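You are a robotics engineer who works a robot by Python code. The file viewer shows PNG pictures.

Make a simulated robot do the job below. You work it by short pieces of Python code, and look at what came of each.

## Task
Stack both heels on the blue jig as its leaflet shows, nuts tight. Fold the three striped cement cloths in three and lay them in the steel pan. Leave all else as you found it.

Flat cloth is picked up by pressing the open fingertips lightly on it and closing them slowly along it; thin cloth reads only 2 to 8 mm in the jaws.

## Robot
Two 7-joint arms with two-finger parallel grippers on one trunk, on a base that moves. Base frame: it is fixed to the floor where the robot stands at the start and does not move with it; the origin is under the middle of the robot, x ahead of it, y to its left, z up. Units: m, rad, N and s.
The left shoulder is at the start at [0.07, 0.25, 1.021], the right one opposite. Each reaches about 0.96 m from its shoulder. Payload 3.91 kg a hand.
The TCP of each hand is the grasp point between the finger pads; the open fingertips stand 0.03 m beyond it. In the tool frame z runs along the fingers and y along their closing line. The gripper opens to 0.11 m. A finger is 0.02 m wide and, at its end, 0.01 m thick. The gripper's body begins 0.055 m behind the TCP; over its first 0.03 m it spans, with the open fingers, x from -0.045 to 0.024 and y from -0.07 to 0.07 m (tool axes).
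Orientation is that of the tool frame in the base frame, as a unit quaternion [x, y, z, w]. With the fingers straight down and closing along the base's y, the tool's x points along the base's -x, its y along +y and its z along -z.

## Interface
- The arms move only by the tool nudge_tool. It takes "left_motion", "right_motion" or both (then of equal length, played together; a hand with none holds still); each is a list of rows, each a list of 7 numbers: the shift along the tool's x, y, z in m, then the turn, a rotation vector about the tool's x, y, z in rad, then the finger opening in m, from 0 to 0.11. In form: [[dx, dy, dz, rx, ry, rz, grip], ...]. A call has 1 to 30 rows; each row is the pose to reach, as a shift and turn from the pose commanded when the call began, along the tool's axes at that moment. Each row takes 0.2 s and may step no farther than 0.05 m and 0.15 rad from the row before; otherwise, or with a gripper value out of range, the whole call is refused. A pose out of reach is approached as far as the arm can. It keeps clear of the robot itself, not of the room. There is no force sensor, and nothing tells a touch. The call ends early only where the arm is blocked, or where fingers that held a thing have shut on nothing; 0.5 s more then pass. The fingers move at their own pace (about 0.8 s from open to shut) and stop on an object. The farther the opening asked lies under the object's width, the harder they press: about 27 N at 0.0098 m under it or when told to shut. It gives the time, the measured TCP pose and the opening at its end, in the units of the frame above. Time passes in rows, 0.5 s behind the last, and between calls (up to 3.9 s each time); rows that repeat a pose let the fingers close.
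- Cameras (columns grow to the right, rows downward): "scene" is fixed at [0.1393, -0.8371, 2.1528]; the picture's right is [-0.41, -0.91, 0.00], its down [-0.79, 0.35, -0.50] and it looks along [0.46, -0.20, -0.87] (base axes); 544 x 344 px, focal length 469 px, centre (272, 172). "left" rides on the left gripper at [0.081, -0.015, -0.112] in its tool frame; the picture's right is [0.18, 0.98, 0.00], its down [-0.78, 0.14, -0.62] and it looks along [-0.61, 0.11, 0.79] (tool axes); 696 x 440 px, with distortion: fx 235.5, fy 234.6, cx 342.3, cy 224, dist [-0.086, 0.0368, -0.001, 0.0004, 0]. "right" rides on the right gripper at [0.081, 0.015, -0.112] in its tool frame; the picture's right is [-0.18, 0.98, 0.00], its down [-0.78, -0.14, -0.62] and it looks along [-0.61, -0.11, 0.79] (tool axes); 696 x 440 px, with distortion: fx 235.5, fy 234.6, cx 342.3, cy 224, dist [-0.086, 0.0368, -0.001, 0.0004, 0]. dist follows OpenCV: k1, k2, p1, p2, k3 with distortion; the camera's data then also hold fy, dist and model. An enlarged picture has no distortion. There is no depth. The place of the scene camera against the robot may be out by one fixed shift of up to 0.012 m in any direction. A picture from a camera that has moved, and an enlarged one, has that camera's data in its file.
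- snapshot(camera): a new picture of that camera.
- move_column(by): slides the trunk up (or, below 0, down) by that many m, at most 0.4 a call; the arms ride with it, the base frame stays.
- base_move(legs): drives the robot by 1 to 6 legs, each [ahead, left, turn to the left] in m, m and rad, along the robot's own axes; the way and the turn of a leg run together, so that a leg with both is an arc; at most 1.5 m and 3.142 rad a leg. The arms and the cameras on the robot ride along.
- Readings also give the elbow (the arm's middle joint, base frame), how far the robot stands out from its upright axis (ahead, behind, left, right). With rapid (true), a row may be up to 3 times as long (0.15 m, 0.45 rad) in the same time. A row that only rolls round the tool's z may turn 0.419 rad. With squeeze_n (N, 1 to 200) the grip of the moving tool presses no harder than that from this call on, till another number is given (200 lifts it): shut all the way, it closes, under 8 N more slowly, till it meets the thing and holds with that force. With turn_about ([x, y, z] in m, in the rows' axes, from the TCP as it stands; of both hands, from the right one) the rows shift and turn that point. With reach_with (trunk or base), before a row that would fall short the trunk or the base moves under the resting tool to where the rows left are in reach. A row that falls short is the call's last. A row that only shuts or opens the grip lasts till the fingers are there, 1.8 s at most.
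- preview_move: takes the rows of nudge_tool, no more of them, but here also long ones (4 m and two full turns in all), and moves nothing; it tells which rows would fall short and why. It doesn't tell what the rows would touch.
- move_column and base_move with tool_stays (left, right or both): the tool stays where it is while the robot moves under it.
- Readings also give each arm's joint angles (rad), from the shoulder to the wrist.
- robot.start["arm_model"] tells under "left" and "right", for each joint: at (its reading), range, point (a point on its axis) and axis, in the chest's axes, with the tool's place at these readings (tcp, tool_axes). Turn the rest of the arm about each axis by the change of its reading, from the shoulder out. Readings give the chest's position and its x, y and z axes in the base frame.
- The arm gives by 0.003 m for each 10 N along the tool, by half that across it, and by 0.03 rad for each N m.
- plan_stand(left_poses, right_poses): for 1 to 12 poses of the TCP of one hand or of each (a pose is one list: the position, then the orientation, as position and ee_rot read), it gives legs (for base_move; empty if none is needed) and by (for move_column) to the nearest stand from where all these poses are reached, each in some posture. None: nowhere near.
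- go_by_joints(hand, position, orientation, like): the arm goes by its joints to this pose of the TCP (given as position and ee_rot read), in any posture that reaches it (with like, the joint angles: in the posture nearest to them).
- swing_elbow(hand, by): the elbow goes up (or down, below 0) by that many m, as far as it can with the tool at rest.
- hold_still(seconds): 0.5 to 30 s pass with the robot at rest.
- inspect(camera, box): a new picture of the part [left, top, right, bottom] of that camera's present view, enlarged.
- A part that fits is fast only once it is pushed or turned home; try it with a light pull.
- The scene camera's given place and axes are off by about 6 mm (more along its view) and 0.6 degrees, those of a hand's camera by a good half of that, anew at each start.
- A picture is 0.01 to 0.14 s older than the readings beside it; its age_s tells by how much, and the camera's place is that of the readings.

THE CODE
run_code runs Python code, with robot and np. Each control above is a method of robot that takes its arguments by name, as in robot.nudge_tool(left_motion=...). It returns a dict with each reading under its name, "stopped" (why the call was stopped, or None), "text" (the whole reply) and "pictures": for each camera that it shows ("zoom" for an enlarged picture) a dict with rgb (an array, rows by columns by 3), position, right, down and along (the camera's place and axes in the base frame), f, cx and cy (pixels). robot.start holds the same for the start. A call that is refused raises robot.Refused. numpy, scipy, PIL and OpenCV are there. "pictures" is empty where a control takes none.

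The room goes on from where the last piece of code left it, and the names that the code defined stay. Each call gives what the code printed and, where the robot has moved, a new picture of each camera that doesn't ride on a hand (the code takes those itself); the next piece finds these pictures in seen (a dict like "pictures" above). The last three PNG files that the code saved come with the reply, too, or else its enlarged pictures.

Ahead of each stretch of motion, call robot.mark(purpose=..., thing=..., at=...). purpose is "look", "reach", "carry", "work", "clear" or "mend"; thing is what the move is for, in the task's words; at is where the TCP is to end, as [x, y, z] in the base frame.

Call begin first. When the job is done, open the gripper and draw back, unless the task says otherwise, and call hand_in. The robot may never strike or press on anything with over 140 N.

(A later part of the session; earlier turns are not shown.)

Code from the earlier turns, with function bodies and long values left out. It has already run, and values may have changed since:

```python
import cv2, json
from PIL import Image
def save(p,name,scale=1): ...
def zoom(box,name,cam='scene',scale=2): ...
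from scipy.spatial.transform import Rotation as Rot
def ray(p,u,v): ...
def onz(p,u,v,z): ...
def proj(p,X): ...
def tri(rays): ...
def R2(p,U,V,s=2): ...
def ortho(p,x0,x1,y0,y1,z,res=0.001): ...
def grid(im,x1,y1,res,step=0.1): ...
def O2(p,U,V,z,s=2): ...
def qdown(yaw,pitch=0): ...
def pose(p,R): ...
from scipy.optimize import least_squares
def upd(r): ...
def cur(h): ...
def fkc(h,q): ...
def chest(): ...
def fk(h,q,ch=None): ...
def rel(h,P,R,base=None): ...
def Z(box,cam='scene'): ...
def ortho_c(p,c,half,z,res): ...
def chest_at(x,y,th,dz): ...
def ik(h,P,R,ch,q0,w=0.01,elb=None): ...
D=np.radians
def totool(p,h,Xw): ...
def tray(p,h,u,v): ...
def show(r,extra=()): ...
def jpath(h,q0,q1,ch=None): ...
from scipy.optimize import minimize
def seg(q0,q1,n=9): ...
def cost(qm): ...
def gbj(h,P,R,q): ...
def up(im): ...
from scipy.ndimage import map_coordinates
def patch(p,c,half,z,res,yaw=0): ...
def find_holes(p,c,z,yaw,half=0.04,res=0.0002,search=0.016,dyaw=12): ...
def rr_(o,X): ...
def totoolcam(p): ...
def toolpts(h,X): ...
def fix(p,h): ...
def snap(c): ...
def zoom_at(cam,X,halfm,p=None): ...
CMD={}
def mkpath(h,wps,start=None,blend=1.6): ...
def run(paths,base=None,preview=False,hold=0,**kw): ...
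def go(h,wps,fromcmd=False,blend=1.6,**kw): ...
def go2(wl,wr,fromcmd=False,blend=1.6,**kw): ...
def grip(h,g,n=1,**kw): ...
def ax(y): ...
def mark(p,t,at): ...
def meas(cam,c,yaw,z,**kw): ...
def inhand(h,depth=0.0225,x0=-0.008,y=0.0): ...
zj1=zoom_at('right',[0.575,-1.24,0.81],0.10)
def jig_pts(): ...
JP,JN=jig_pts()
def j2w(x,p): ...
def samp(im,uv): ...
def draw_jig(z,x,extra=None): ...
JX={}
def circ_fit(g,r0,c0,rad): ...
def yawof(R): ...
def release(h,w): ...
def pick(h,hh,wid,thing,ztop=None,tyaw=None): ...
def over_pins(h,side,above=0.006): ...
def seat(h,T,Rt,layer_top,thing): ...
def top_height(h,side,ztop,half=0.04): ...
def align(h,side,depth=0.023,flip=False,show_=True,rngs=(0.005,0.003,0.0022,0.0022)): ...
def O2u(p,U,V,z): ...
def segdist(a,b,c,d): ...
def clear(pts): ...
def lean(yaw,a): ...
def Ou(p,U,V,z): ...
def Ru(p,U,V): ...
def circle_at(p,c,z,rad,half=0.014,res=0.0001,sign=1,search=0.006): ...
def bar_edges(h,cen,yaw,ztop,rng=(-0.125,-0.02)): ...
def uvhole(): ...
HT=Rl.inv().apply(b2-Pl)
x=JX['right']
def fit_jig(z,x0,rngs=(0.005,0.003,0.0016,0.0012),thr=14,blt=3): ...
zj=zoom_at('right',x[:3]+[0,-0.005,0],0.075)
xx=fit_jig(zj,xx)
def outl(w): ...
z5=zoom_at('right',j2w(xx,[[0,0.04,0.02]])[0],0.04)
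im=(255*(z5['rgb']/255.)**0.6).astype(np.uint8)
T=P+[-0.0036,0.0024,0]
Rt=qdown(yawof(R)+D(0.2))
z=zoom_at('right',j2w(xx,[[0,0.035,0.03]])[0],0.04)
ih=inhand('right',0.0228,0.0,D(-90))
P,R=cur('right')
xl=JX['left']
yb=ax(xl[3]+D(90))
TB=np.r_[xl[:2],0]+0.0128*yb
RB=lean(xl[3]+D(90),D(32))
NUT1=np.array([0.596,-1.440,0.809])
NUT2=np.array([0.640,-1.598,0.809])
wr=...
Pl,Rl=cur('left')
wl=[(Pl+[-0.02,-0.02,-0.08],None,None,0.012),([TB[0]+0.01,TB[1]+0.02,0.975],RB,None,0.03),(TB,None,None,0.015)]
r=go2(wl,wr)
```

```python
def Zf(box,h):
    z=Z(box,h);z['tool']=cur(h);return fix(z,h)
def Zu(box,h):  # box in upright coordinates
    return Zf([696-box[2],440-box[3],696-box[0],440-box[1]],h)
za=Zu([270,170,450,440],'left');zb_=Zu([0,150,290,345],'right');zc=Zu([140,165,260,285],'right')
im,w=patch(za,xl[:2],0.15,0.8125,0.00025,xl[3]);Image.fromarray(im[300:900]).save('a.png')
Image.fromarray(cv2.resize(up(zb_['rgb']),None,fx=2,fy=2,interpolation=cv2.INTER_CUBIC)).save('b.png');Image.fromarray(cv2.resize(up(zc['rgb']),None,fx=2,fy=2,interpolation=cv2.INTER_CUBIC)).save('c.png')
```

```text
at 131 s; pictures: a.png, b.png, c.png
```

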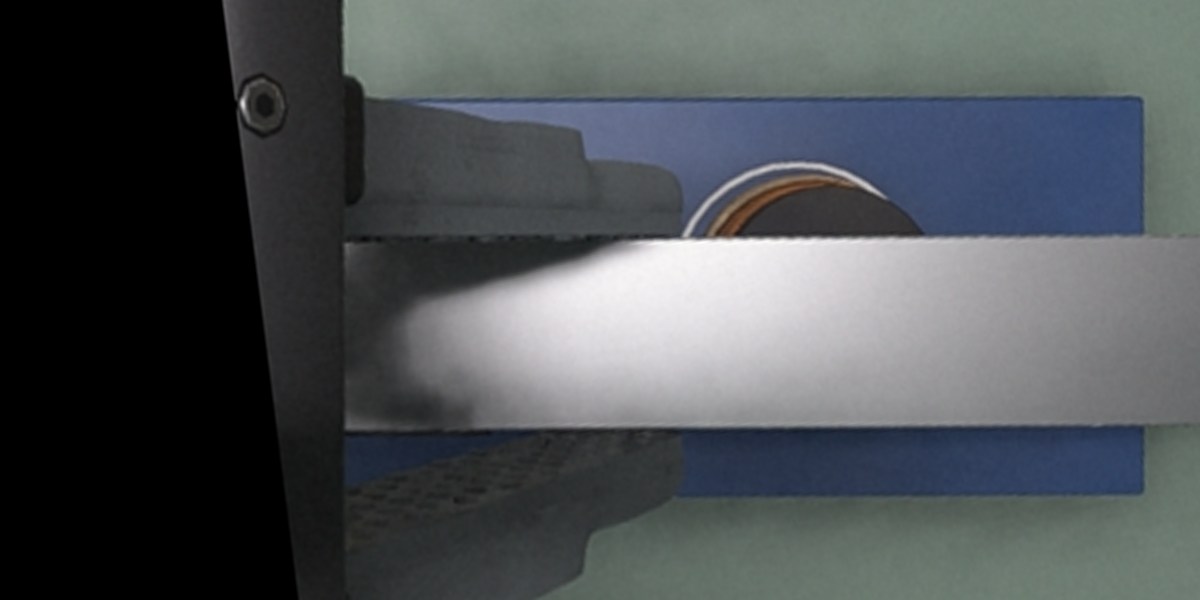

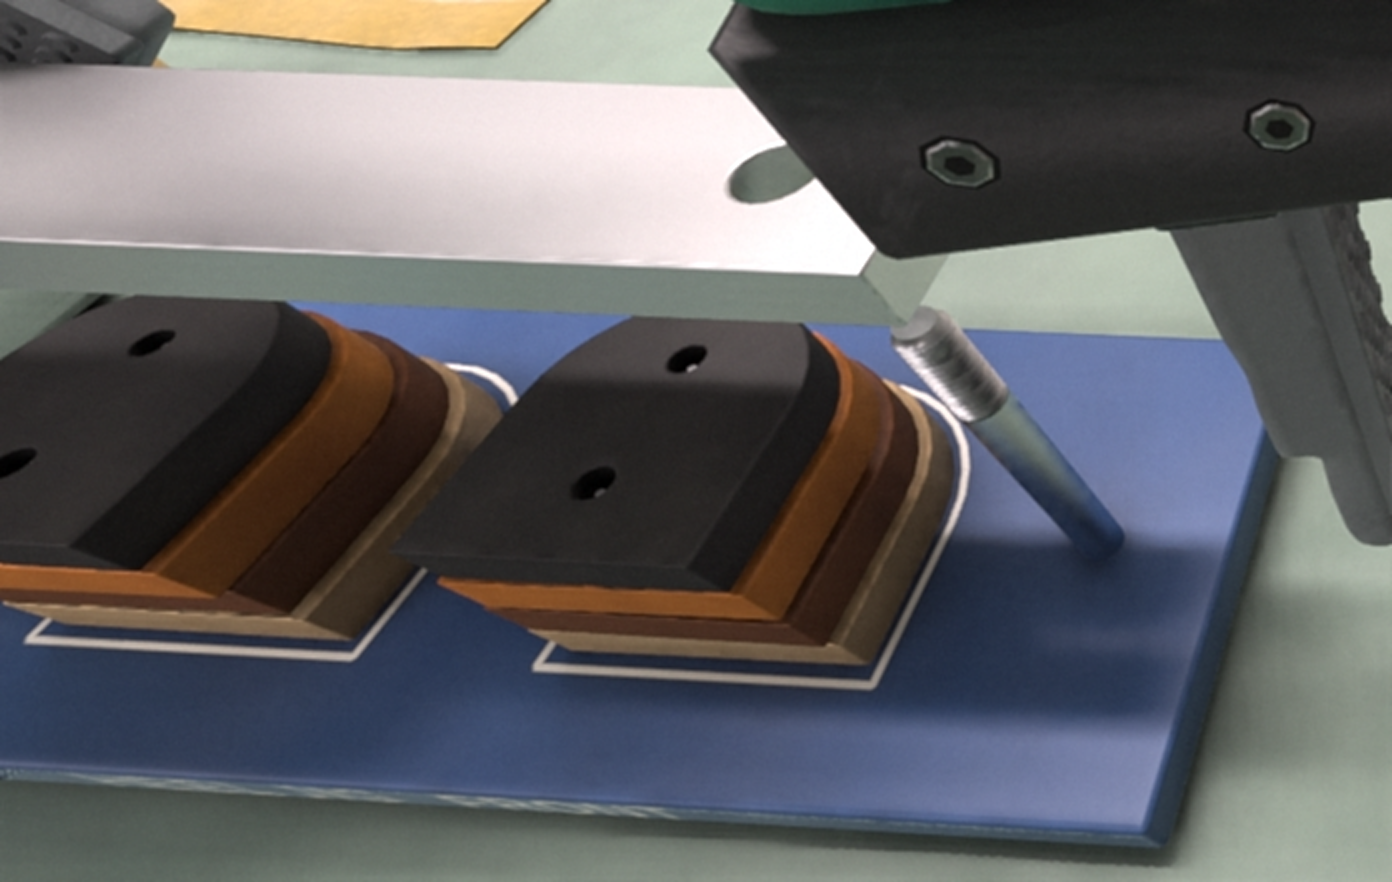

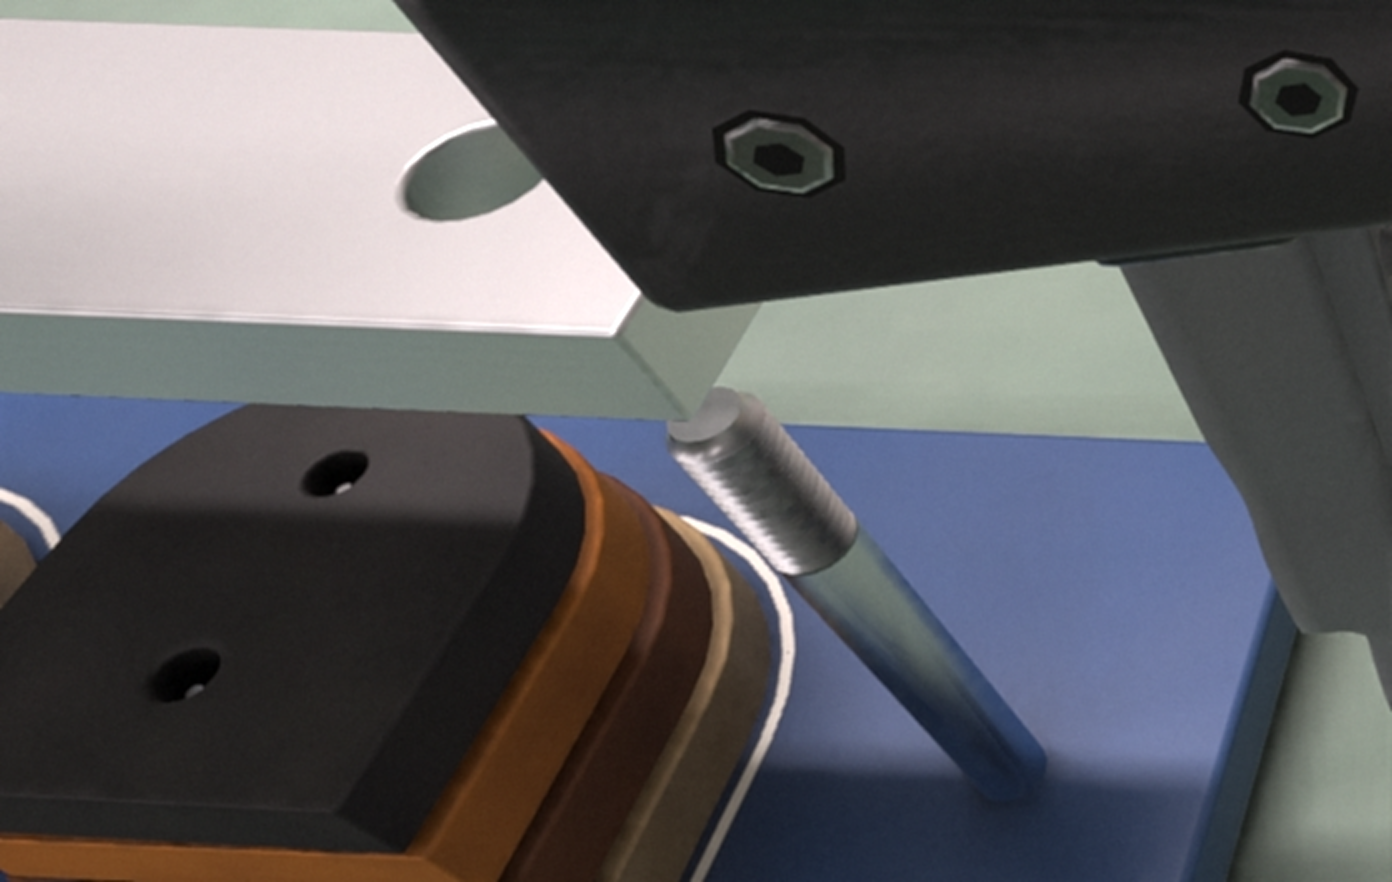

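```python
def w2j(x,X):
    X=np.atleast_2d(X)-x[:3];c,s=np.cos(x[3]),np.sin(x[3]);return np.stack([c*X[:,0]+s*X[:,1],-s*X[:,0]+c*X[:,1],X[:,2]],1)
def R2u(p,U,V,s=2):
    H,W=p['rgb'].shape[:2];return ray(p,W-1-((U+.5)/s-.5),H-1-((V+.5)/s-.5))
def jray(x,r):
    o,d=r;a=w2j(x,o)[0];return a,w2j(x,o+d)[0]-a
def atz(r,z): o,d=r;return o+d*(z-o[2])/d[2]
x1=fit_jig(zj1,[0.5778,-1.2408,0.8099,D(6.68)])
for n,uv in dict(FL=(51,668),FR=(1175,404),BL=(68,230),BR=(948,75)).items(): print(n,atz(jray(x1,R2u(zj1,*uv)),0)*1000)
xr=fit_jig(zb_,JX['right']+[0.002,0,-0.001,0])
print('FR now',atz(jray(xr,R2u(zb_,1148,832)),0)*1000)
sR=tri([jray(x1,R2u(zj1,1140,102)),jray(xr,R2u(zc,708,415))]);print('stud R',sR)
print('stud L',atz(jray(x1,R2u(zj1,78,299)),sR[0][2]))
print('stud bases',atz(jray(x1,R2u(zj1,163,401)),0),atz(jray(x1,R2u(zj1,975,236)),0),atz(jray(xr,R2u(zc,1012,778)),0))
# left view: plate edges
def edge_pts(z,x,p0,p1,nrm,h,rng=0.003,n=25,chan=lambda C:C[:,2]-C[:,0],sign=-1):
    out=[];ts=np.arange(-rng,rng,0.00005);p0,p1,nrm=map(np.array,(p0,p1,nrm));tv=(p1-p0)/np.linalg.norm(p1-p0)
    for t in np.linspace(0,1,n):
        L=p0+(p1-p0)*t+ts[:,None]*nrm
        g=sum(chan(samp(z['rgb'],proj(z,j2w(x,np.c_[L+k*0.0004*tv,np.full(len(L),h)])))) for k in range(-3,4))
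        d=sign*np.gradient(cv2.GaussianBlur(g[:,None],(0,0),4)[:,0]);j=d[4:-4].argmax()+4;out.append(L[j])
    return np.array(out)
def linefit(e,along=1):
    o=1-along;A=np.c_[e[:,along],np.ones(len(e))];s=least_squares(lambda p:(A@p-e[:,o])*1000,[0,np.median(e[:,o])],loss='cauchy',f_scale=0.1).x;return s
for nm,z,x,rg_ in(('zj1',zj1,x1,(-0.13,-0.03)),('left',za,xl,(-0.13,-0.03))):
    eb=linefit(edge_pts(z,x,[0.05,rg_[0]],[0.05,rg_[1]],[1,0],0));ef=linefit(edge_pts(z,x,[-0.05,rg_[0]],[-0.05,rg_[1]],[-1,0],0))
    er=edge_pts(z,x,[0.02,-0.135],[0.045,-0.135],[0,-1],0)
    print(nm,'back',eb,np.polyval(eb,-0.08),'front',ef,np.polyval(ef,-0.08),'right',np.median(er[:,1]))
```

```text
jig [ 0.5778 -1.2408  0.8099] 6.68 n 126 med 0.069
FL [-47.8915 133.9234   0.    ]
FR [ -48.2079 -132.6839    0.    ]
BL [ 50.5087 134.4342   0.    ]
BR [  50.2048 -133.6519   -0.    ]
jig [ 0.5722 -1.2379  0.8121] 6.71 n 78 med 0.021
FR now [ -48.3451 -135.2985    0.    ]
stud R (array([ 0.0013, -0.1101,  0.0686]), [np.float64(0.0004920404201634586), np.float64(0.0004920404201634714)])
stud L [0.0011 0.1102 0.0686]
stud bases [0.0004 0.1099 0.    ] [ 0.0004 -0.1104  0.    ] [-0.0002 -0.1105 -0.    ]
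zj1 back [0.0018 0.0505] 0.05035433145733215 front [ 0.0005 -0.049 ] -0.0490006845553522 right -0.13385000000000002
left back [-0.0022  0.0506] 0.05076794695047239 front [-0.0055 -0.0493] -0.04888496405067538 right -0.13580000000000003
at 131 s; pictures: none, as the robot has not moved
```

```python
def reg(z,x,edges,pts=(),use_outline=None):
    # edges: (p0,p1,nrm); pts: (jig xyz, ray)
    obs=[]
    for p0,p1,nrm in edges:
        e=edge_pts(z,x,p0,p1,nrm,0,n=12)
        for q in e: obs.append((j2w(x,q)[0],np.array(p0,float),np.array(nrm,float)))
    o=np.array(z['position']);W=np.array([a[0] for a in obs]);P0=np.array([a[1] for a in obs]);N=np.array([a[2] for a in obs])
    def f(y):
        X=o+(W-o)*((y[2]-o[2])/(W[:,2]-o[2]))[:,None];r=list(((w2j(y,X)[:,:2]-P0)*N).sum(1)*1000)
        for L,rr in pts:
            r+=list((atz(jray(y,rr),L[2])-L)[:2]*1000)*3
        return np.array(r)
    s=least_squares(f,x,loss='cauchy',f_scale=0.3,x_scale=[.001,.001,.001,.01]);print('reg',s.x[:3],np.degrees(s.x[3]).round(2),np.median(np.abs(s.fun)).round(3),np.abs(s.fun).max().round(2));return s.x
LE=[([0.0504,-0.13],[0.0504,-0.02],[1,0]),([-0.049,-0.13],[-0.049,-0.03],[-1,0]),([0.025,-0.1339],[0.045,-0.1339],[0,-1]),([-0.046,-0.1339],[-0.038,-0.1339],[0,-1])]
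xl2=reg(za,xl,LE)
pts=[(np.array([-0.028,-0.079,0]),R2u(zb_,875,685)),(np.array([-0.028,-0.017,0]),R2u(zb_,535,669)),(np.array([-0.028,0.017,0]),R2u(zb_,354,657)),(np.array([-0.028,0.079,0]),R2u(zb_,27,641)),(np.array([0.0008,-0.1101,0.0686]),R2u(zc,708,415)),(np.array([0.0008,-0.1101,0]),R2u(zc,1012,778))]
xr2=reg(zb_,xr,[([0.0504,-0.125],[0.0504,-0.085],[1,0])],pts)
def bar_left(xl2):
    P,R=cur('left');X=P+R.apply(HT);zz=zoom_at('left',X,0.025);b,rb,vb=circle_at(zz,X,X[2],0.0053,sign=0);return rr_(np.array(zz['position']),b),b,vb
rl,b,vb=bar_left(xl2);print('left only',w2j(xl2,b)*1000)
hz=w2j(xl2,b)[0];Xr=j2w(xr2,[hz])[0];b3,r3,v3=circle_at(zc,Xr,Xr[2],0.0053,sign=0);print('right only',w2j(xr2,b3)*1000,r3)
print('hole tri',tri([jray(xl2,rl),jray(xr2,rr_(np.array(zc['position']),b3))]))
hb=hz[2];gray=lambda C:C.mean(1)
e1=linefit(edge_pts(za,xl2,[0.015,-0.1],[0.015,-0.03],[1,0],hb,0.005,chan=lambda C:C[:,0]));e2=linefit(edge_pts(za,xl2,[-0.015,-0.1],[-0.015,-0.03],[-1,0],hb,0.005,chan=lambda C:C[:,0]));print(e1,e2,(e1+e2)/2)
Image.fromarray(np.hstack([vb,v3])).save('a.png')
im,w=patch(zb_,j2w(xr2,[0,-0.06])[0],0.08,xr2[2]+hb,0.0002,xr2[3]);Image.fromarray(im[200:600]).save('b.png')
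```

```text
reg [ 0.5831 -1.2408  0.8129] 5.91 0.044 0.4
reg [ 0.5717 -1.2384  0.8122] 6.48 0.135 1.95
left only [[   0.3223 -109.635    95.633 ]]
right only [[   4.9097 -105.7043   95.633 ]] 0.0051776507348393
hole tri (array([ 0.0014, -0.1086,  0.0982]), [np.float64(0.0010187235390375102), np.float64(0.0010187235390375267)])
[-0.0034  0.0152] [-0.0065 -0.0152] [-0.0049  0.    ]
at 131 s; pictures: a.png, b.png
```

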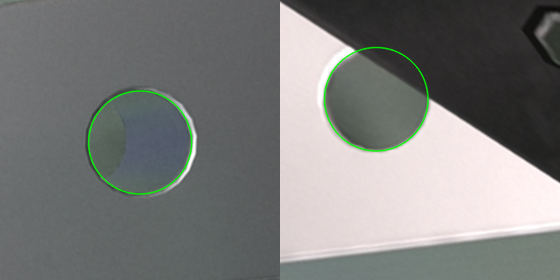

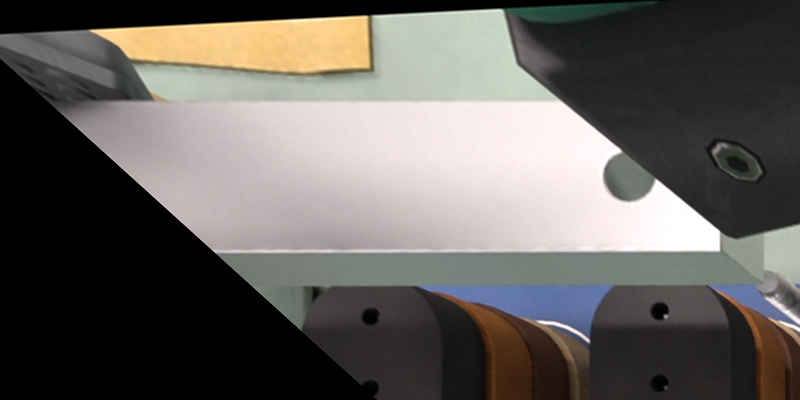

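```python
print('stud top in right view',atz(jray(xr2,R2u(zc,708,415)),0.0686)*1000, 'cams',w2j(xr2,zc['position']),w2j(xl2,za['position']))
P,R=cur('left');d=0.0004*ax(xl2[3])-0.0018*ax(xl2[3]+D(90))
T=P+d+[0,0,-0.0170];Rt=Rot.from_euler('z',D(-0.28))*R
mark('carry','clamp bar',T-[0,0,0.032])
r=go('left',[(T,Rt,None,0.008)]);show(r);print(T)
def bar_check(hb):
    global xl2,za,zc
    za=Zu([270,170,450,440],'left');xl2=reg(za,xl2,LE);zc=Zu([140,165,290,315],'right')
    rl,b,vb=bar_left(xl2);jl=jray(xl2,rl);print('left',atz(jl,hb)*1000)
    Xr=j2w(xr2,[[0.001,-0.11,hb]])[0];b3,r3,v3=circle_at(zc,Xr,Xr[2],0.0053,sign=0);jr=jray(xr2,rr_(np.array(zc['position']),b3));print('right',atz(jr,hb)*1000,r3)
    print('tri',tri([jl,jr]))
    e1=linefit(edge_pts(za,xl2,[0.016,-0.1],[0.016,-0.03],[1,0],hb,0.004,chan=lambda C:C[:,0]));e2=linefit(edge_pts(za,xl2,[-0.014,-0.1],[-0.014,-0.03],[-1,0],hb,0.004,chan=lambda C:C[:,0]));print(e1*1000,e2*1000,(e1+e2)*500)
    Image.fromarray(np.hstack([vb,v3])).save('a.png');Image.fromarray(cv2.resize(up(zc['rgb']),None,fx=2,fy=2,interpolation=cv2.INTER_CUBIC)).save('b.png')
bar_check(0.082)
```

```text
stud top in right view [   2.7464 -109.5195   68.6   ] cams [[-0.0767 -0.2095  0.1812]] [[0.0153 0.0026 0.266 ]]
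t 131.8 stopped None
left [ 0.5823 -1.2288  0.9182] ypr [95.4 32.1 -0.3] w 0.0296 q [ 0.58  0.57 -1.5   2.05 -2.54  0.97  0.  ] elb [ 0.52 -0.76  1.11]
right [ 0.5969 -1.4408  0.884 ] ypr [20.  -0.4  0.1] w 0.0519 q [ 1.19  0.83 -2.2   2.09 -2.37  1.   -1.9 ] elb [ 0.58 -1.74  1.29]
base [0.2607, -1.2077, -0.006] chest [0.2624, -1.2108, 1.4022]
[ 0.5824 -1.2295  0.9186]
reg [ 0.5826 -1.2411  0.8123] 5.95 0.054 0.26
left [   0.5975 -108.9015   82.    ]
right [   1.5484 -110.4261   82.    ] 0.0050897286520249635
tri (array([ 0.0012, -0.1097,  0.0815]), [np.float64(0.0007562692223654717), np.float64(0.0007562692223654558)])
[ 4.9718 16.1745] [  4.8927 -13.5301] [4.9323 1.3222]
at 132 s; pictures: scene, a.png, b.png
```

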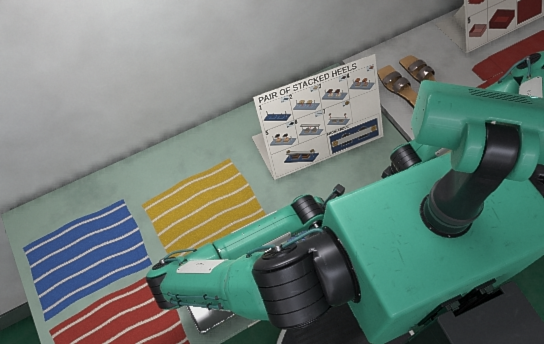

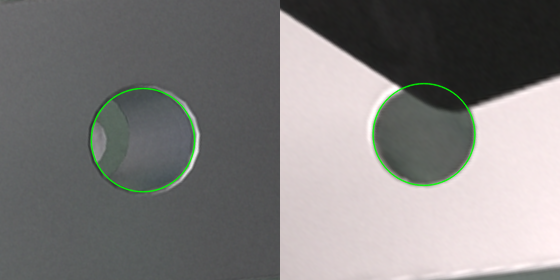

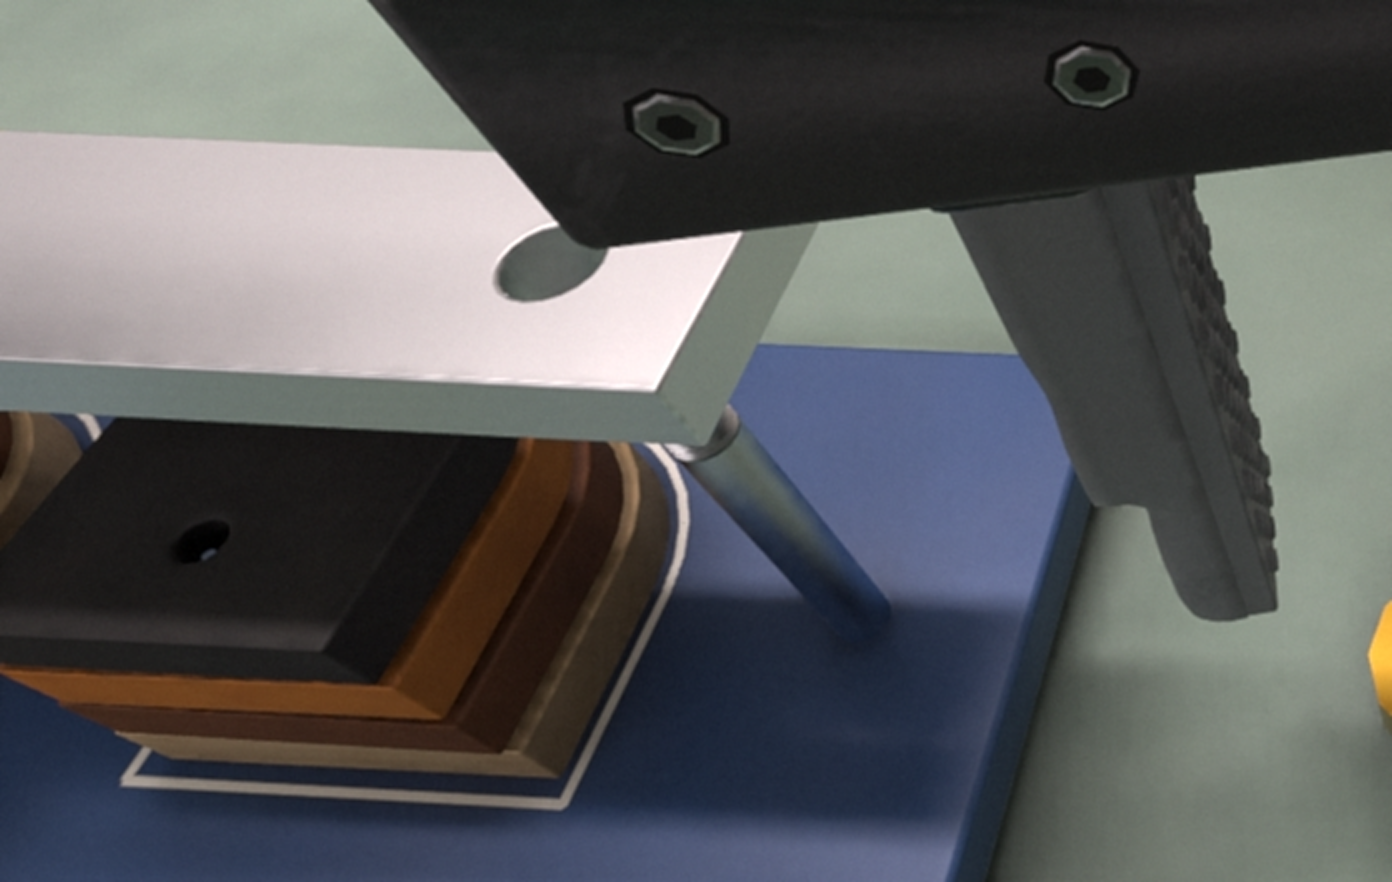

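```python
Pc,Rc=CMD['left'];P,R=cur('left');d=-0.0006*ax(xl2[3])-0.0009*ax(xl2[3]+D(90))
T=Pc+d;Rt=Rot.from_euler('z',D(0.15))*Rc
r=go('left',[(T+[0,0,-0.001],Rt,None,0.002),(T+[0,0,-0.010],None,None,0.004)],fromcmd=True,blend=1.0);show(r);print(T+[0,0,-0.010])
bar_check(0.0718)
```

```text
t 133.2 stopped None
left [ 0.5808 -1.2301  0.9086] ypr [95.5 32.1 -0.3] w 0.0296 q [ 0.56  0.57 -1.5   2.03 -2.55  0.95 -0.  ] elb [ 0.52 -0.76  1.11]
right [ 0.597  -1.4409  0.884 ] ypr [20.  -0.4  0.1] w 0.0519 q [ 1.19  0.83 -2.2   2.09 -2.37  1.   -1.9 ] elb [ 0.58 -1.74  1.29]
base [0.2607, -1.2077, -0.006] chest [0.2625, -1.2109, 1.4022]
[ 0.5819 -1.2305  0.9086]
reg [ 0.5823 -1.2413  0.8123] 6.0 0.028 0.26
left [  -0.9105 -110.0386   71.8   ]
right [   0.2427 -111.1005   71.8   ] 0.005068079096875989
tri (array([-0.0003, -0.1107,  0.0715]), [np.float64(0.00073685011345472), np.float64(0.0007368501134547075)])
[ 5.5496 14.8199] [  5.1207 -14.9793] [ 5.3352 -0.0797]
at 133 s; pictures: scene, a.png, b.png
```

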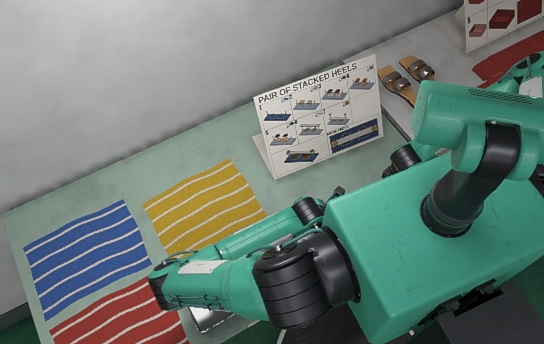

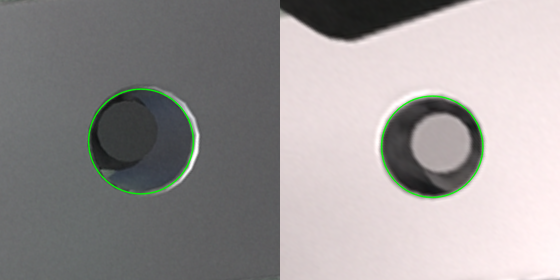

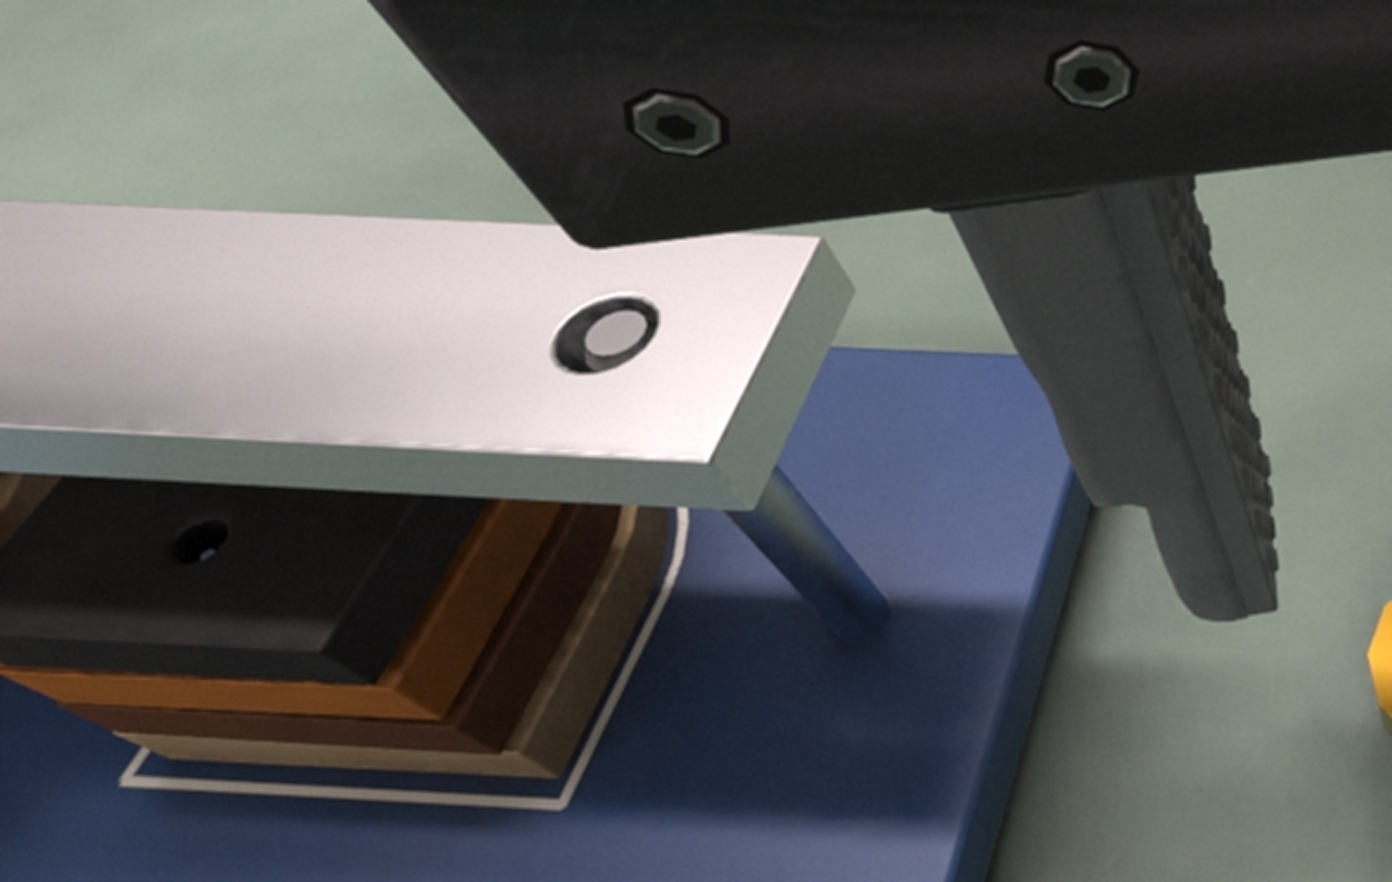

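```python
Pc,Rc=CMD['left'];T=Pc+0.0005*ax(xl2[3])+[0,0,-0.0218]
r=go('left',[(T,Rc,None,0.007)],fromcmd=True,blend=1.2);show(r);print(T)
bar_check(0.0505)
def nut_meas(h,c,z,rad=0.0042,search=0.006):
    zz=zoom_at(h,[c[0],c[1],z],0.025);b,rb,vb=circle_at(zz,c,z,rad,half=0.022,search=search,sign=0);print('nut',b,round(rb,5));return b,rb,vb,zz
n1,rn,vn,zn1=nut_meas('right',NUT1,0.809);n2,rn2,vn2,zn2=nut_meas('right',NUT2,0.809)
Image.fromarray(np.hstack([vn,vn2,up(zn2['rgb'])[:440]])).save('c.png')
```

```text
t 134.5 stopped None
left [ 0.5817 -1.2299  0.8872] ypr [95.6 32.2 -0.2] w 0.0296 q [ 0.54  0.56 -1.51  1.98 -2.56  0.91 -0.03] elb [ 0.51 -0.77  1.1 ]
right [ 0.5968 -1.4409  0.884 ] ypr [20.  -0.4  0.1] w 0.0519 q [ 1.19  0.83 -2.2   2.09 -2.37  1.   -1.9 ] elb [ 0.58 -1.74  1.29]
base [0.2607, -1.2077, -0.006] chest [0.2622, -1.2109, 1.4022]
[ 0.5824 -1.2305  0.8868]
reg [ 0.5827 -1.2416  0.8125] 5.94 0.051 0.29
left [   0.0807 -109.5181   50.5   ]
right [   1.429  -110.2995   50.5   ] 0.0051407723231367344
tri (array([ 0.0007, -0.11  ,  0.0504]), [np.float64(0.0007606242048776806), np.float64(0.0007606242048776705)])
[ 0.7434 15.3375] [  2.4188 -14.3348] [1.5811 0.5014]
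nut [ 0.5966 -1.4369  0.809 ] 0.0043
nut [ 0.6435 -1.5952  0.809 ] 0.00431
at 134 s; pictures: scene, a.png, b.png, c.png
```

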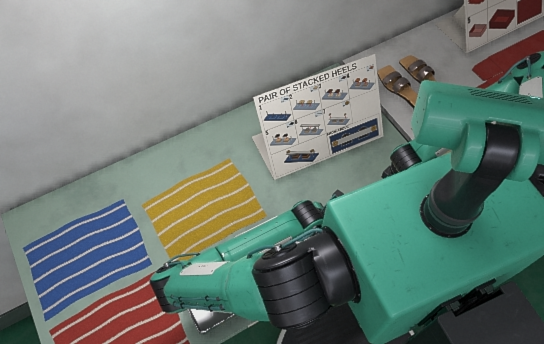

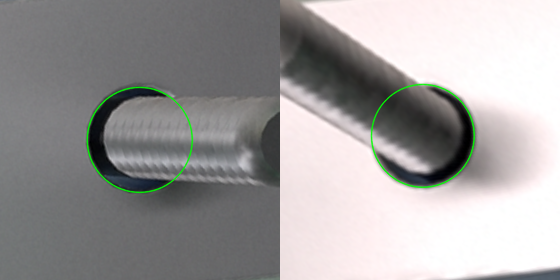

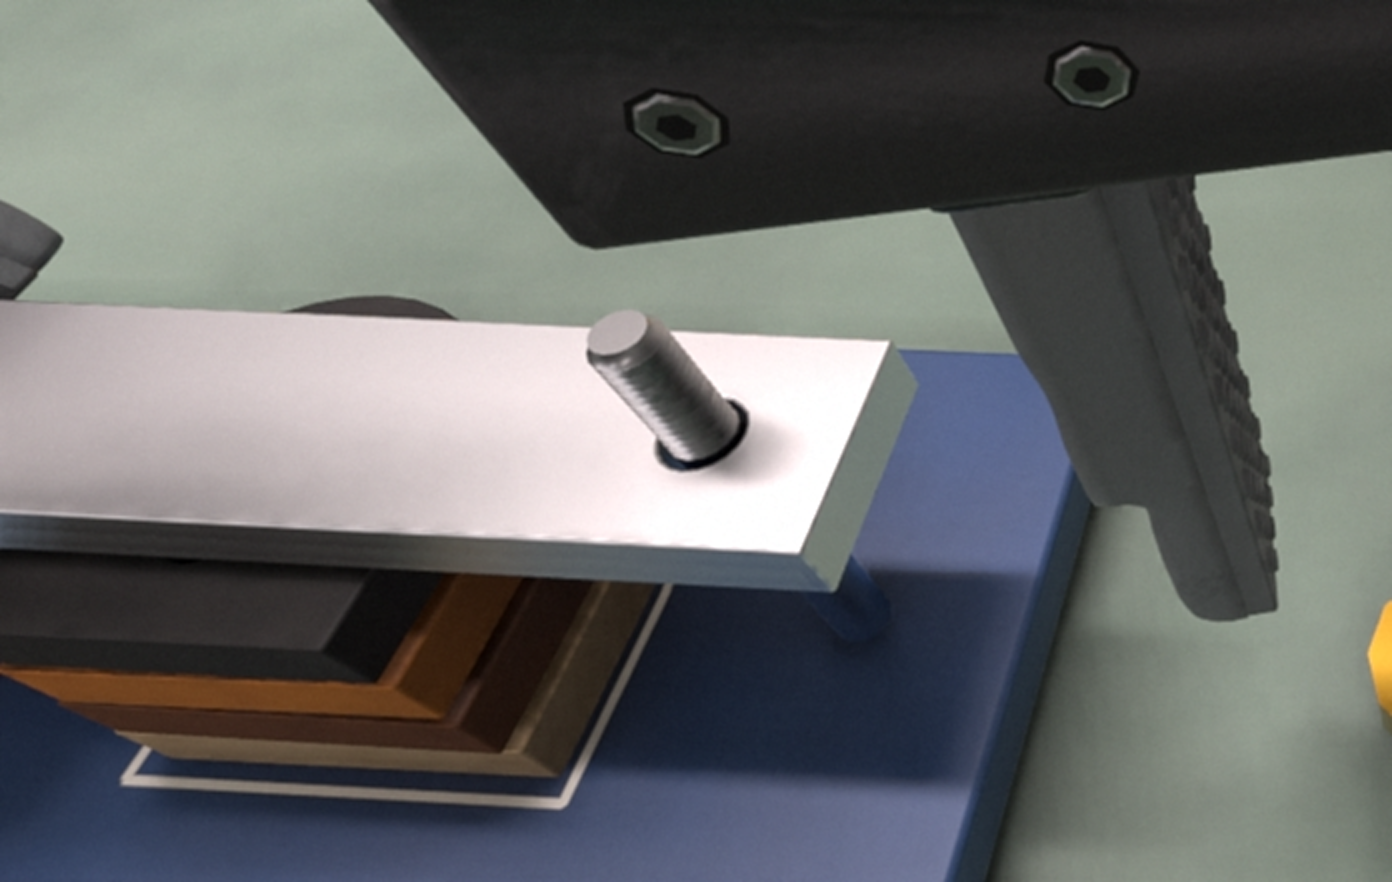

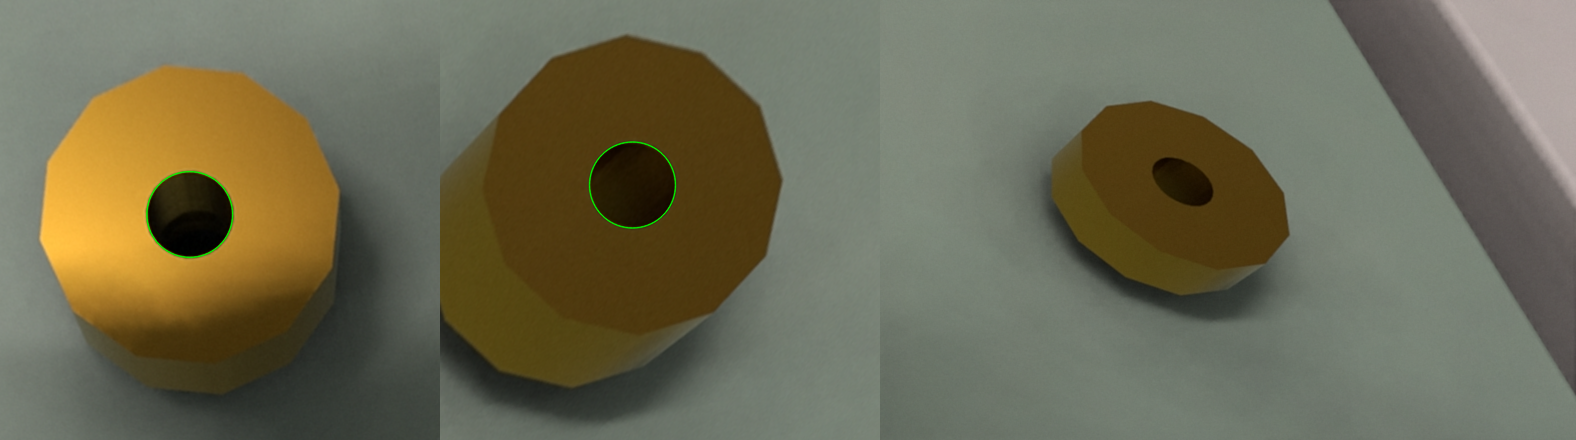

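```python
def nut_fit(h,c,z,half=0.022):
    zz=zoom_at(h,[c[0],c[1],z],0.025);b,rb,_=circle_at(zz,c,z,0.0043,half=half,search=0.006,sign=0)
    res=0.0001;im,w=patch(zz,b,half,z,res,0);g=cv2.GaussianBlur(im.astype(np.float32),(0,0),1.5);n=len(g)/2
    def sc(x):
        tot=[]
        for k in range(12):
            a=x[3]+k*np.pi/6;t=np.linspace(-.2,.2,9)*x[2];nx,ny=np.cos(a),np.sin(a)
            f=lambda d:np.stack([map_coordinates(g[...,ch],[x[0]-(x[2]+d)*nx+t*ny,x[1]-(x[2]+d)*ny-t*nx],order=1) for ch in range(3)],1)
            tot.append(np.sqrt(np.linalg.norm(f(2)-f(-2),axis=1)+1).mean())
        return -np.mean(tot)
    best=min((sc([n,n,r,D(a)]),r,a) for r in np.arange(138,153,2) for a in range(0,30,2))
    x0=np.array([n,n,best[1],D(best[2])]);x=minimize(sc,x0,method='Nelder-Mead',options=dict(xatol=.02,fatol=1e-5,initial_simplex=x0+np.vstack([np.zeros(4),np.diag([2,2,2,.03])]))).x
    a=x[3]+np.pi/12+np.arange(12)*np.pi/6;rr=x[2]/np.cos(np.pi/12)
    cv2.polylines(im,[np.round(np.c_[x[1]-rr*np.sin(a),x[0]-rr*np.cos(a)]*8).astype(np.int32)],True,(0,255,0),1,cv2.LINE_AA,3)
    cv2.circle(im,(int(n*8),int(n*8)),int(rb/res*8),(0,255,0),1,cv2.LINE_AA,3)
    o=np.array(zz['position']);cc=w(x[0],x[1]);k=0.015/(rr*res);c30=o+(cc-o)*k;P,R=cur(h)
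    out=dict(c=cc,hole=b,c30=c30,flat=x[3]%(np.pi/6),vis=im,t=R.inv().apply(c30-P),o=o,zoom=zz)
    print('nut',cc,'hole',b,'dia',round(2*rr*res,5),'c30',c30,'flat',np.degrees(out['flat']).round(1),'in tool',out['t']*1000);return out
nf=nut_fit('right',n1,0.81)
Pl,Rl=cur('left');mark('clear','clamp bar',[0.68,-0.88,0.97])
release('left',0.044)
yaw=nf['flat']+D(30)*round((D(50)-nf['flat'])/D(30));print(np.degrees(yaw))
G=nf['c30']+0.001*ax(D(20))*-1;G[2]=nf['c30'][2]+0.019
tz=Rl.apply([0,0,1])
wl=[(Pl-tz*0.03,None,None,0.025),(Pl-tz*0.08+[0,0,0.01],None),([0.62,-1.05,0.99],lean(D(60),D(15))),([0.68,-0.88,0.97],qdown(D(-5)),0.06)]
wr=[(G+[0,0,0.025],qdown(yaw),0.044,0.02),(G,None,0.042,0.012)]
print(go2(wl,wr,preview=True))
mark('reach','nut',G)
r=go2(wl,wr);show(r)
nf2=nut_fit('right',nf['c30'],nf['c30'][2])
Image.fromarray(np.hstack([nf['vis'],nf2['vis']])).save('a.png')
Image.fromarray(np.hstack([up(snap('left')['rgb']),up(snap('right')['rgb'])])).save('b.png')
```

```text
nut [ 0.5962 -1.437   0.81  ] hole [ 0.5962 -1.437   0.81  ] dia 0.03019 c30 [ 0.5957 -1.4371  0.8111] flat 24.3 in tool [ 0.1927  3.8723 72.8667]
54.34747255087377
every row is in reach
t 140.0 stopped None
left [ 0.6798 -0.8802  0.97  ] ypr [-5.   0.1 -0.1] w 0.0605 q [ 1.11  1.16 -1.74  2.07 -2.05  1.15 -2.2 ] elb [ 0.49 -0.6   1.32]
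right [ 0.5941 -1.4373  0.8298] ypr [54.3  0.2  0.2] w 0.0417 q [ 1.12  0.75 -2.23  1.96 -2.41  0.91 -2.47] elb [ 0.59 -1.72  1.26]
base [0.2607, -1.2077, -0.006] chest [0.2624, -1.2094, 1.4018]
nut [ 0.5951 -1.4368  0.8111] hole [ 0.5952 -1.4368  0.8111] dia 0.02995 c30 [ 0.5952 -1.4367  0.8109] flat 24.6 in tool [-1.184  -0.6531 18.8793]
at 140 s; pictures: scene, a.png, b.png
```

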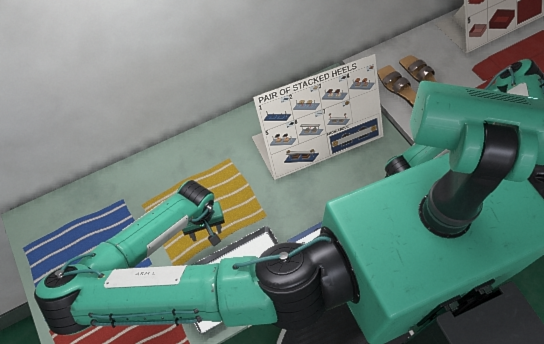

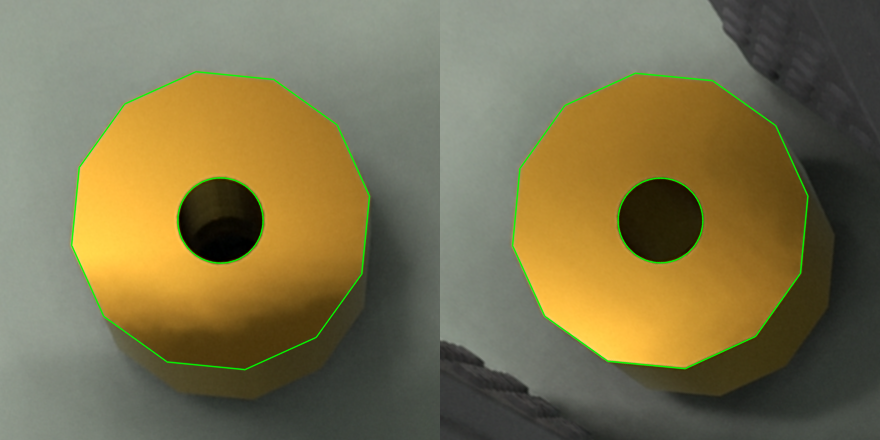

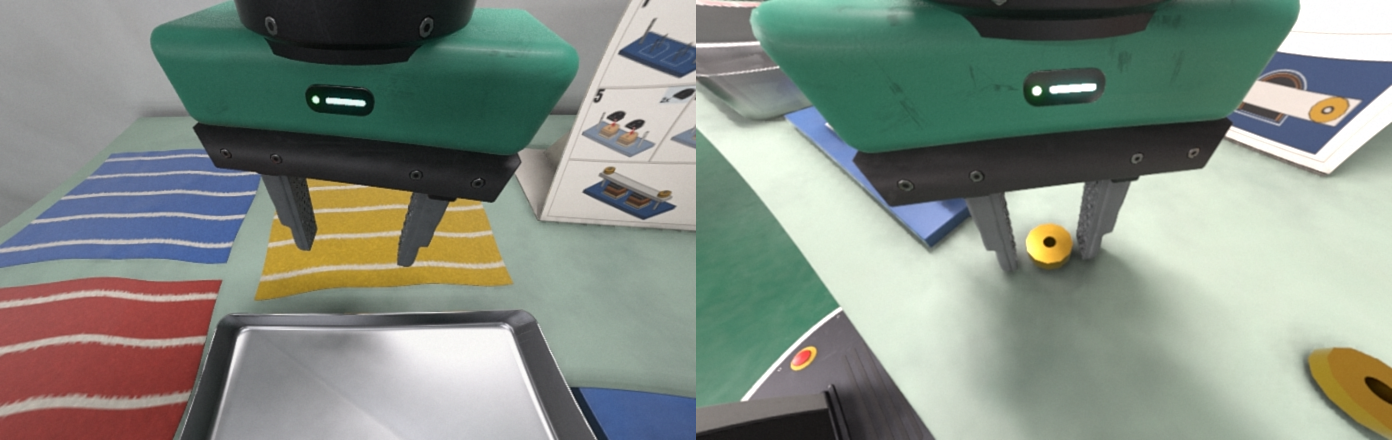

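```python
r=grip('right',0.012);show(r)
nf3=nut_fit('right',nf2['c30'],nf2['c30'][2])
P,R=cur('right');yaw=D(66)
SR=np.array([0.5886,-1.3493,0.880]);Hn=SR+0.011*ax(yaw)+[0,0,0.034+0.016]
mark('carry','nut',SR+[0,0,0.034])
r=go('right',[(P+[0,0,0.05],None,None,0.035),([P[0],P[1]+0.01,0.935],None),(Hn,qdown(yaw),None,0.03)]);show(r)
P,R=cur('right');nf4=nut_fit('right',P+R.apply([-0.001,0,0.019]),P[2]-0.019)
zs_=zoom_at('right',SR-[0,0,0.01],0.03);zj=zoom_at('right',[0.58,-1.30,0.83],0.085)
Image.fromarray(np.hstack([up(zs_['rgb'])[:440],nf4['vis']])).save('a.png')
Image.fromarray(cv2.resize(up(zj['rgb']),None,fx=2,fy=2,interpolation=cv2.INTER_CUBIC)).save('b.png')
```

```text
t 140.6 stopped None
left [ 0.6798 -0.8802  0.97  ] ypr [-5.   0.1 -0.1] w 0.0605 q [ 1.11  1.16 -1.74  2.07 -2.05  1.15 -2.2 ] elb [ 0.49 -0.6   1.32]
right [ 0.5937 -1.4375  0.8302] ypr [54.3  0.2  0.2] w 0.0289 q [ 1.12  0.75 -2.23  1.96 -2.41  0.91 -2.47] elb [ 0.59 -1.72  1.26]
base [0.2607, -1.2077, -0.006] chest [0.2624, -1.2094, 1.4018]
nut [ 0.5946 -1.4358  0.8109] hole [ 0.5947 -1.4358  0.8109] dia 0.03003 c30 [ 0.5946 -1.4358  0.811 ] flat 24.7 in tool [-1.9049  0.1888 19.1463]
t 142.7 stopped None
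left [ 0.6798 -0.88    0.97  ] ypr [-5.   0.1 -0.1] w 0.0605 q [ 1.11  1.16 -1.74  2.07 -2.05  1.15 -2.2 ] elb [ 0.49 -0.6   1.32]
right [ 0.5928 -1.3388  0.9301] ypr [65.9 -0.3  0.1] w 0.0289 q [ 1.26  0.58 -2.15  2.15 -2.26  1.14 -2.49] elb [ 0.65 -1.67  1.29]
base [0.2607, -1.2077, -0.006] chest [0.2626, -1.2091, 1.4018]
nut [ 0.5934 -1.3366  0.9111] hole [ 0.5934 -1.3366  0.9111] dia 0.03003 c30 [ 0.5934 -1.3367  0.9112] flat 6.0 in tool [-2.0448  0.3349 18.8905]
at 143 s; pictures: scene, a.png, b.png
```

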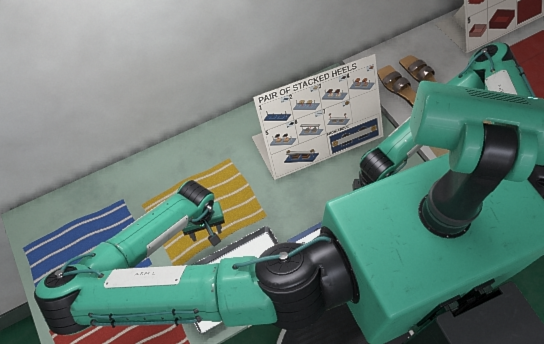

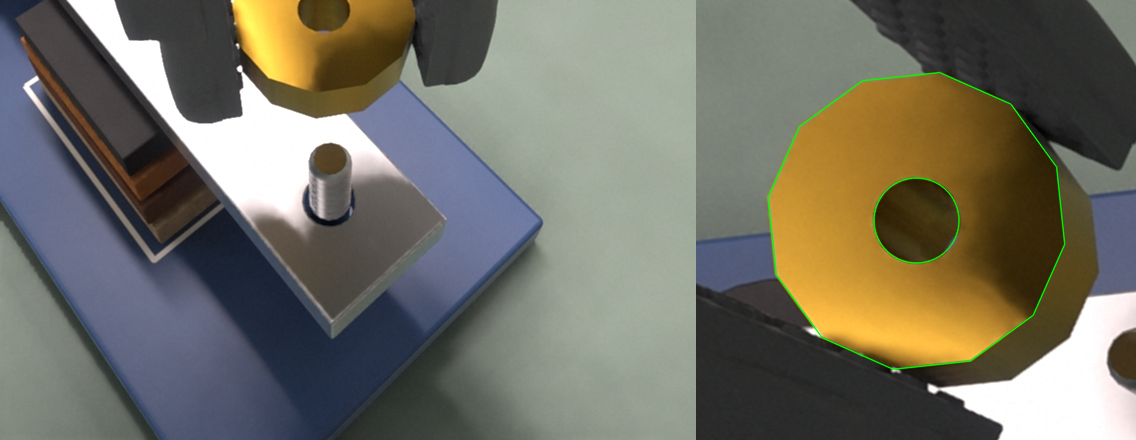

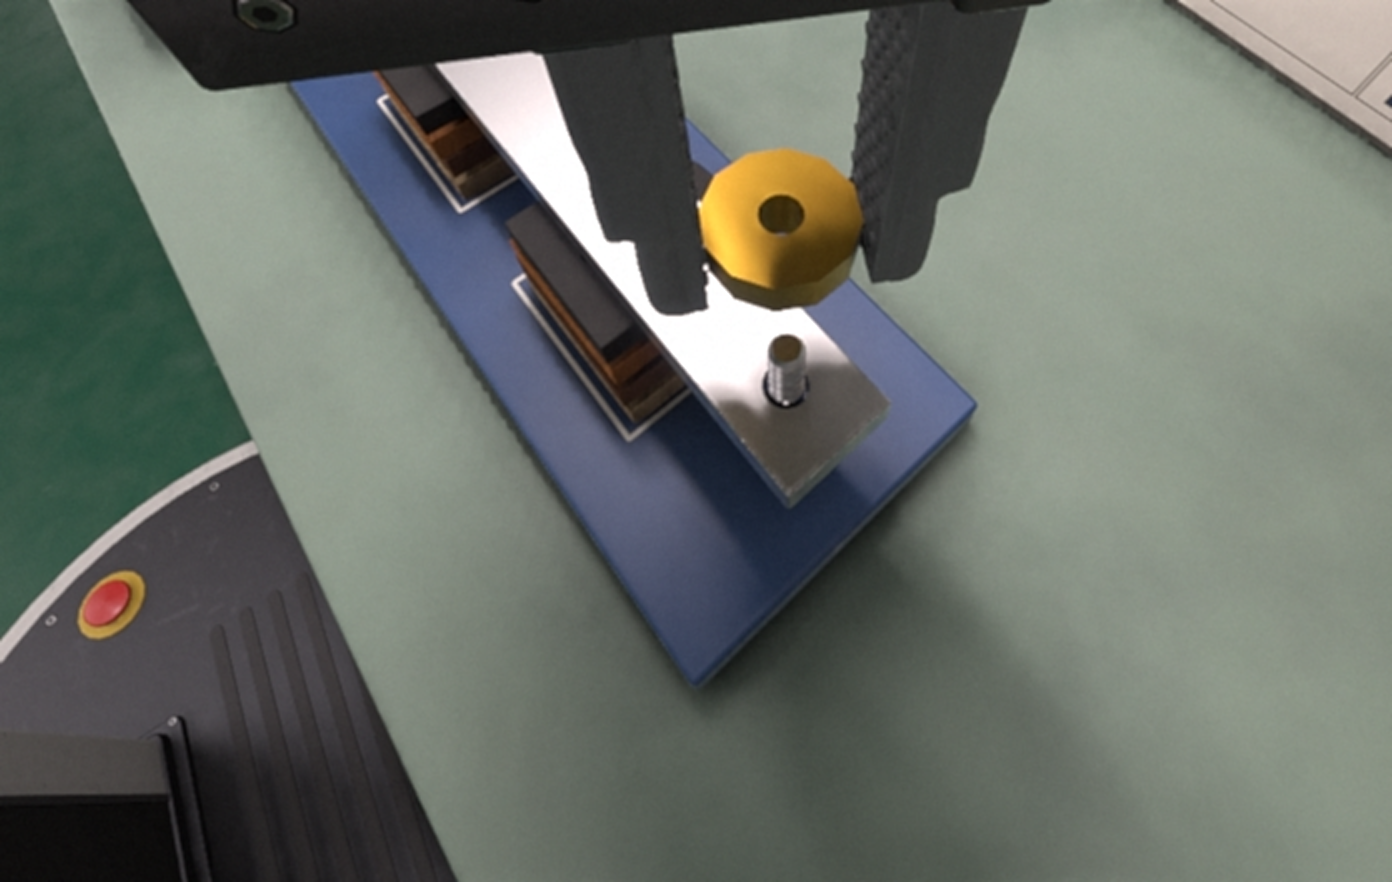

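```python
x0=np.array([0.575,-1.240,0.8115,D(6.7)])
pts=[(np.array([-0.028,-0.079,0]),R2u(zj,630,436)),(np.array([-0.028,-0.017,0]),R2u(zj,514,284)),(np.array([-0.028,0.017,0]),R2u(zj,461,209)),(np.array([-0.028,0.079,0]),R2u(zj,379,100))]
for k in range(2): x0=reg(zj,x0,[([0.0504,-0.125],[0.0504,-0.085],[1,0]),([-0.049,-0.125],[-0.049,0.05],[-1,0])],pts)
xo=fit_jig(zj,x0)
S0=j2w(x0,[[0.0008,-0.1101,0.0686]])[0]
b,rb,vb=circle_at(zs_,S0,S0[2],0.003,half=0.012,search=0.003,sign=0);print(S0,b,rb,w2j(x0,b))
print('bar corners',[atz(jray(x0,R2u(zs_,u,v,1)),0.05)*1000 for u,v in [(333,325),(446,219)]],atz(jray(x0,R2u(zs_,334,338,1)),0.04)*1000)
Image.fromarray(vb).save('a.png')
```

```text
reg [ 0.5728 -1.2378  0.8108] 6.68 0.063 1.01
reg [ 0.5728 -1.2378  0.8107] 6.69 0.07 1.02
jig [ 0.5727 -1.2386  0.8117] 6.74 n 56 med 0.015
[ 0.5864 -1.347   0.8793] [ 0.5875 -1.3469  0.8793] 0.0030191767699601748 [[ 0.0019 -0.1101  0.0686]]
bar corners [array([ -13.3742, -128.4905,   50.    ]), array([  15.9104, -128.3303,   50.    ])] [ -13.1127 -128.4668   40.    ]
at 143 s; pictures: a.png
```

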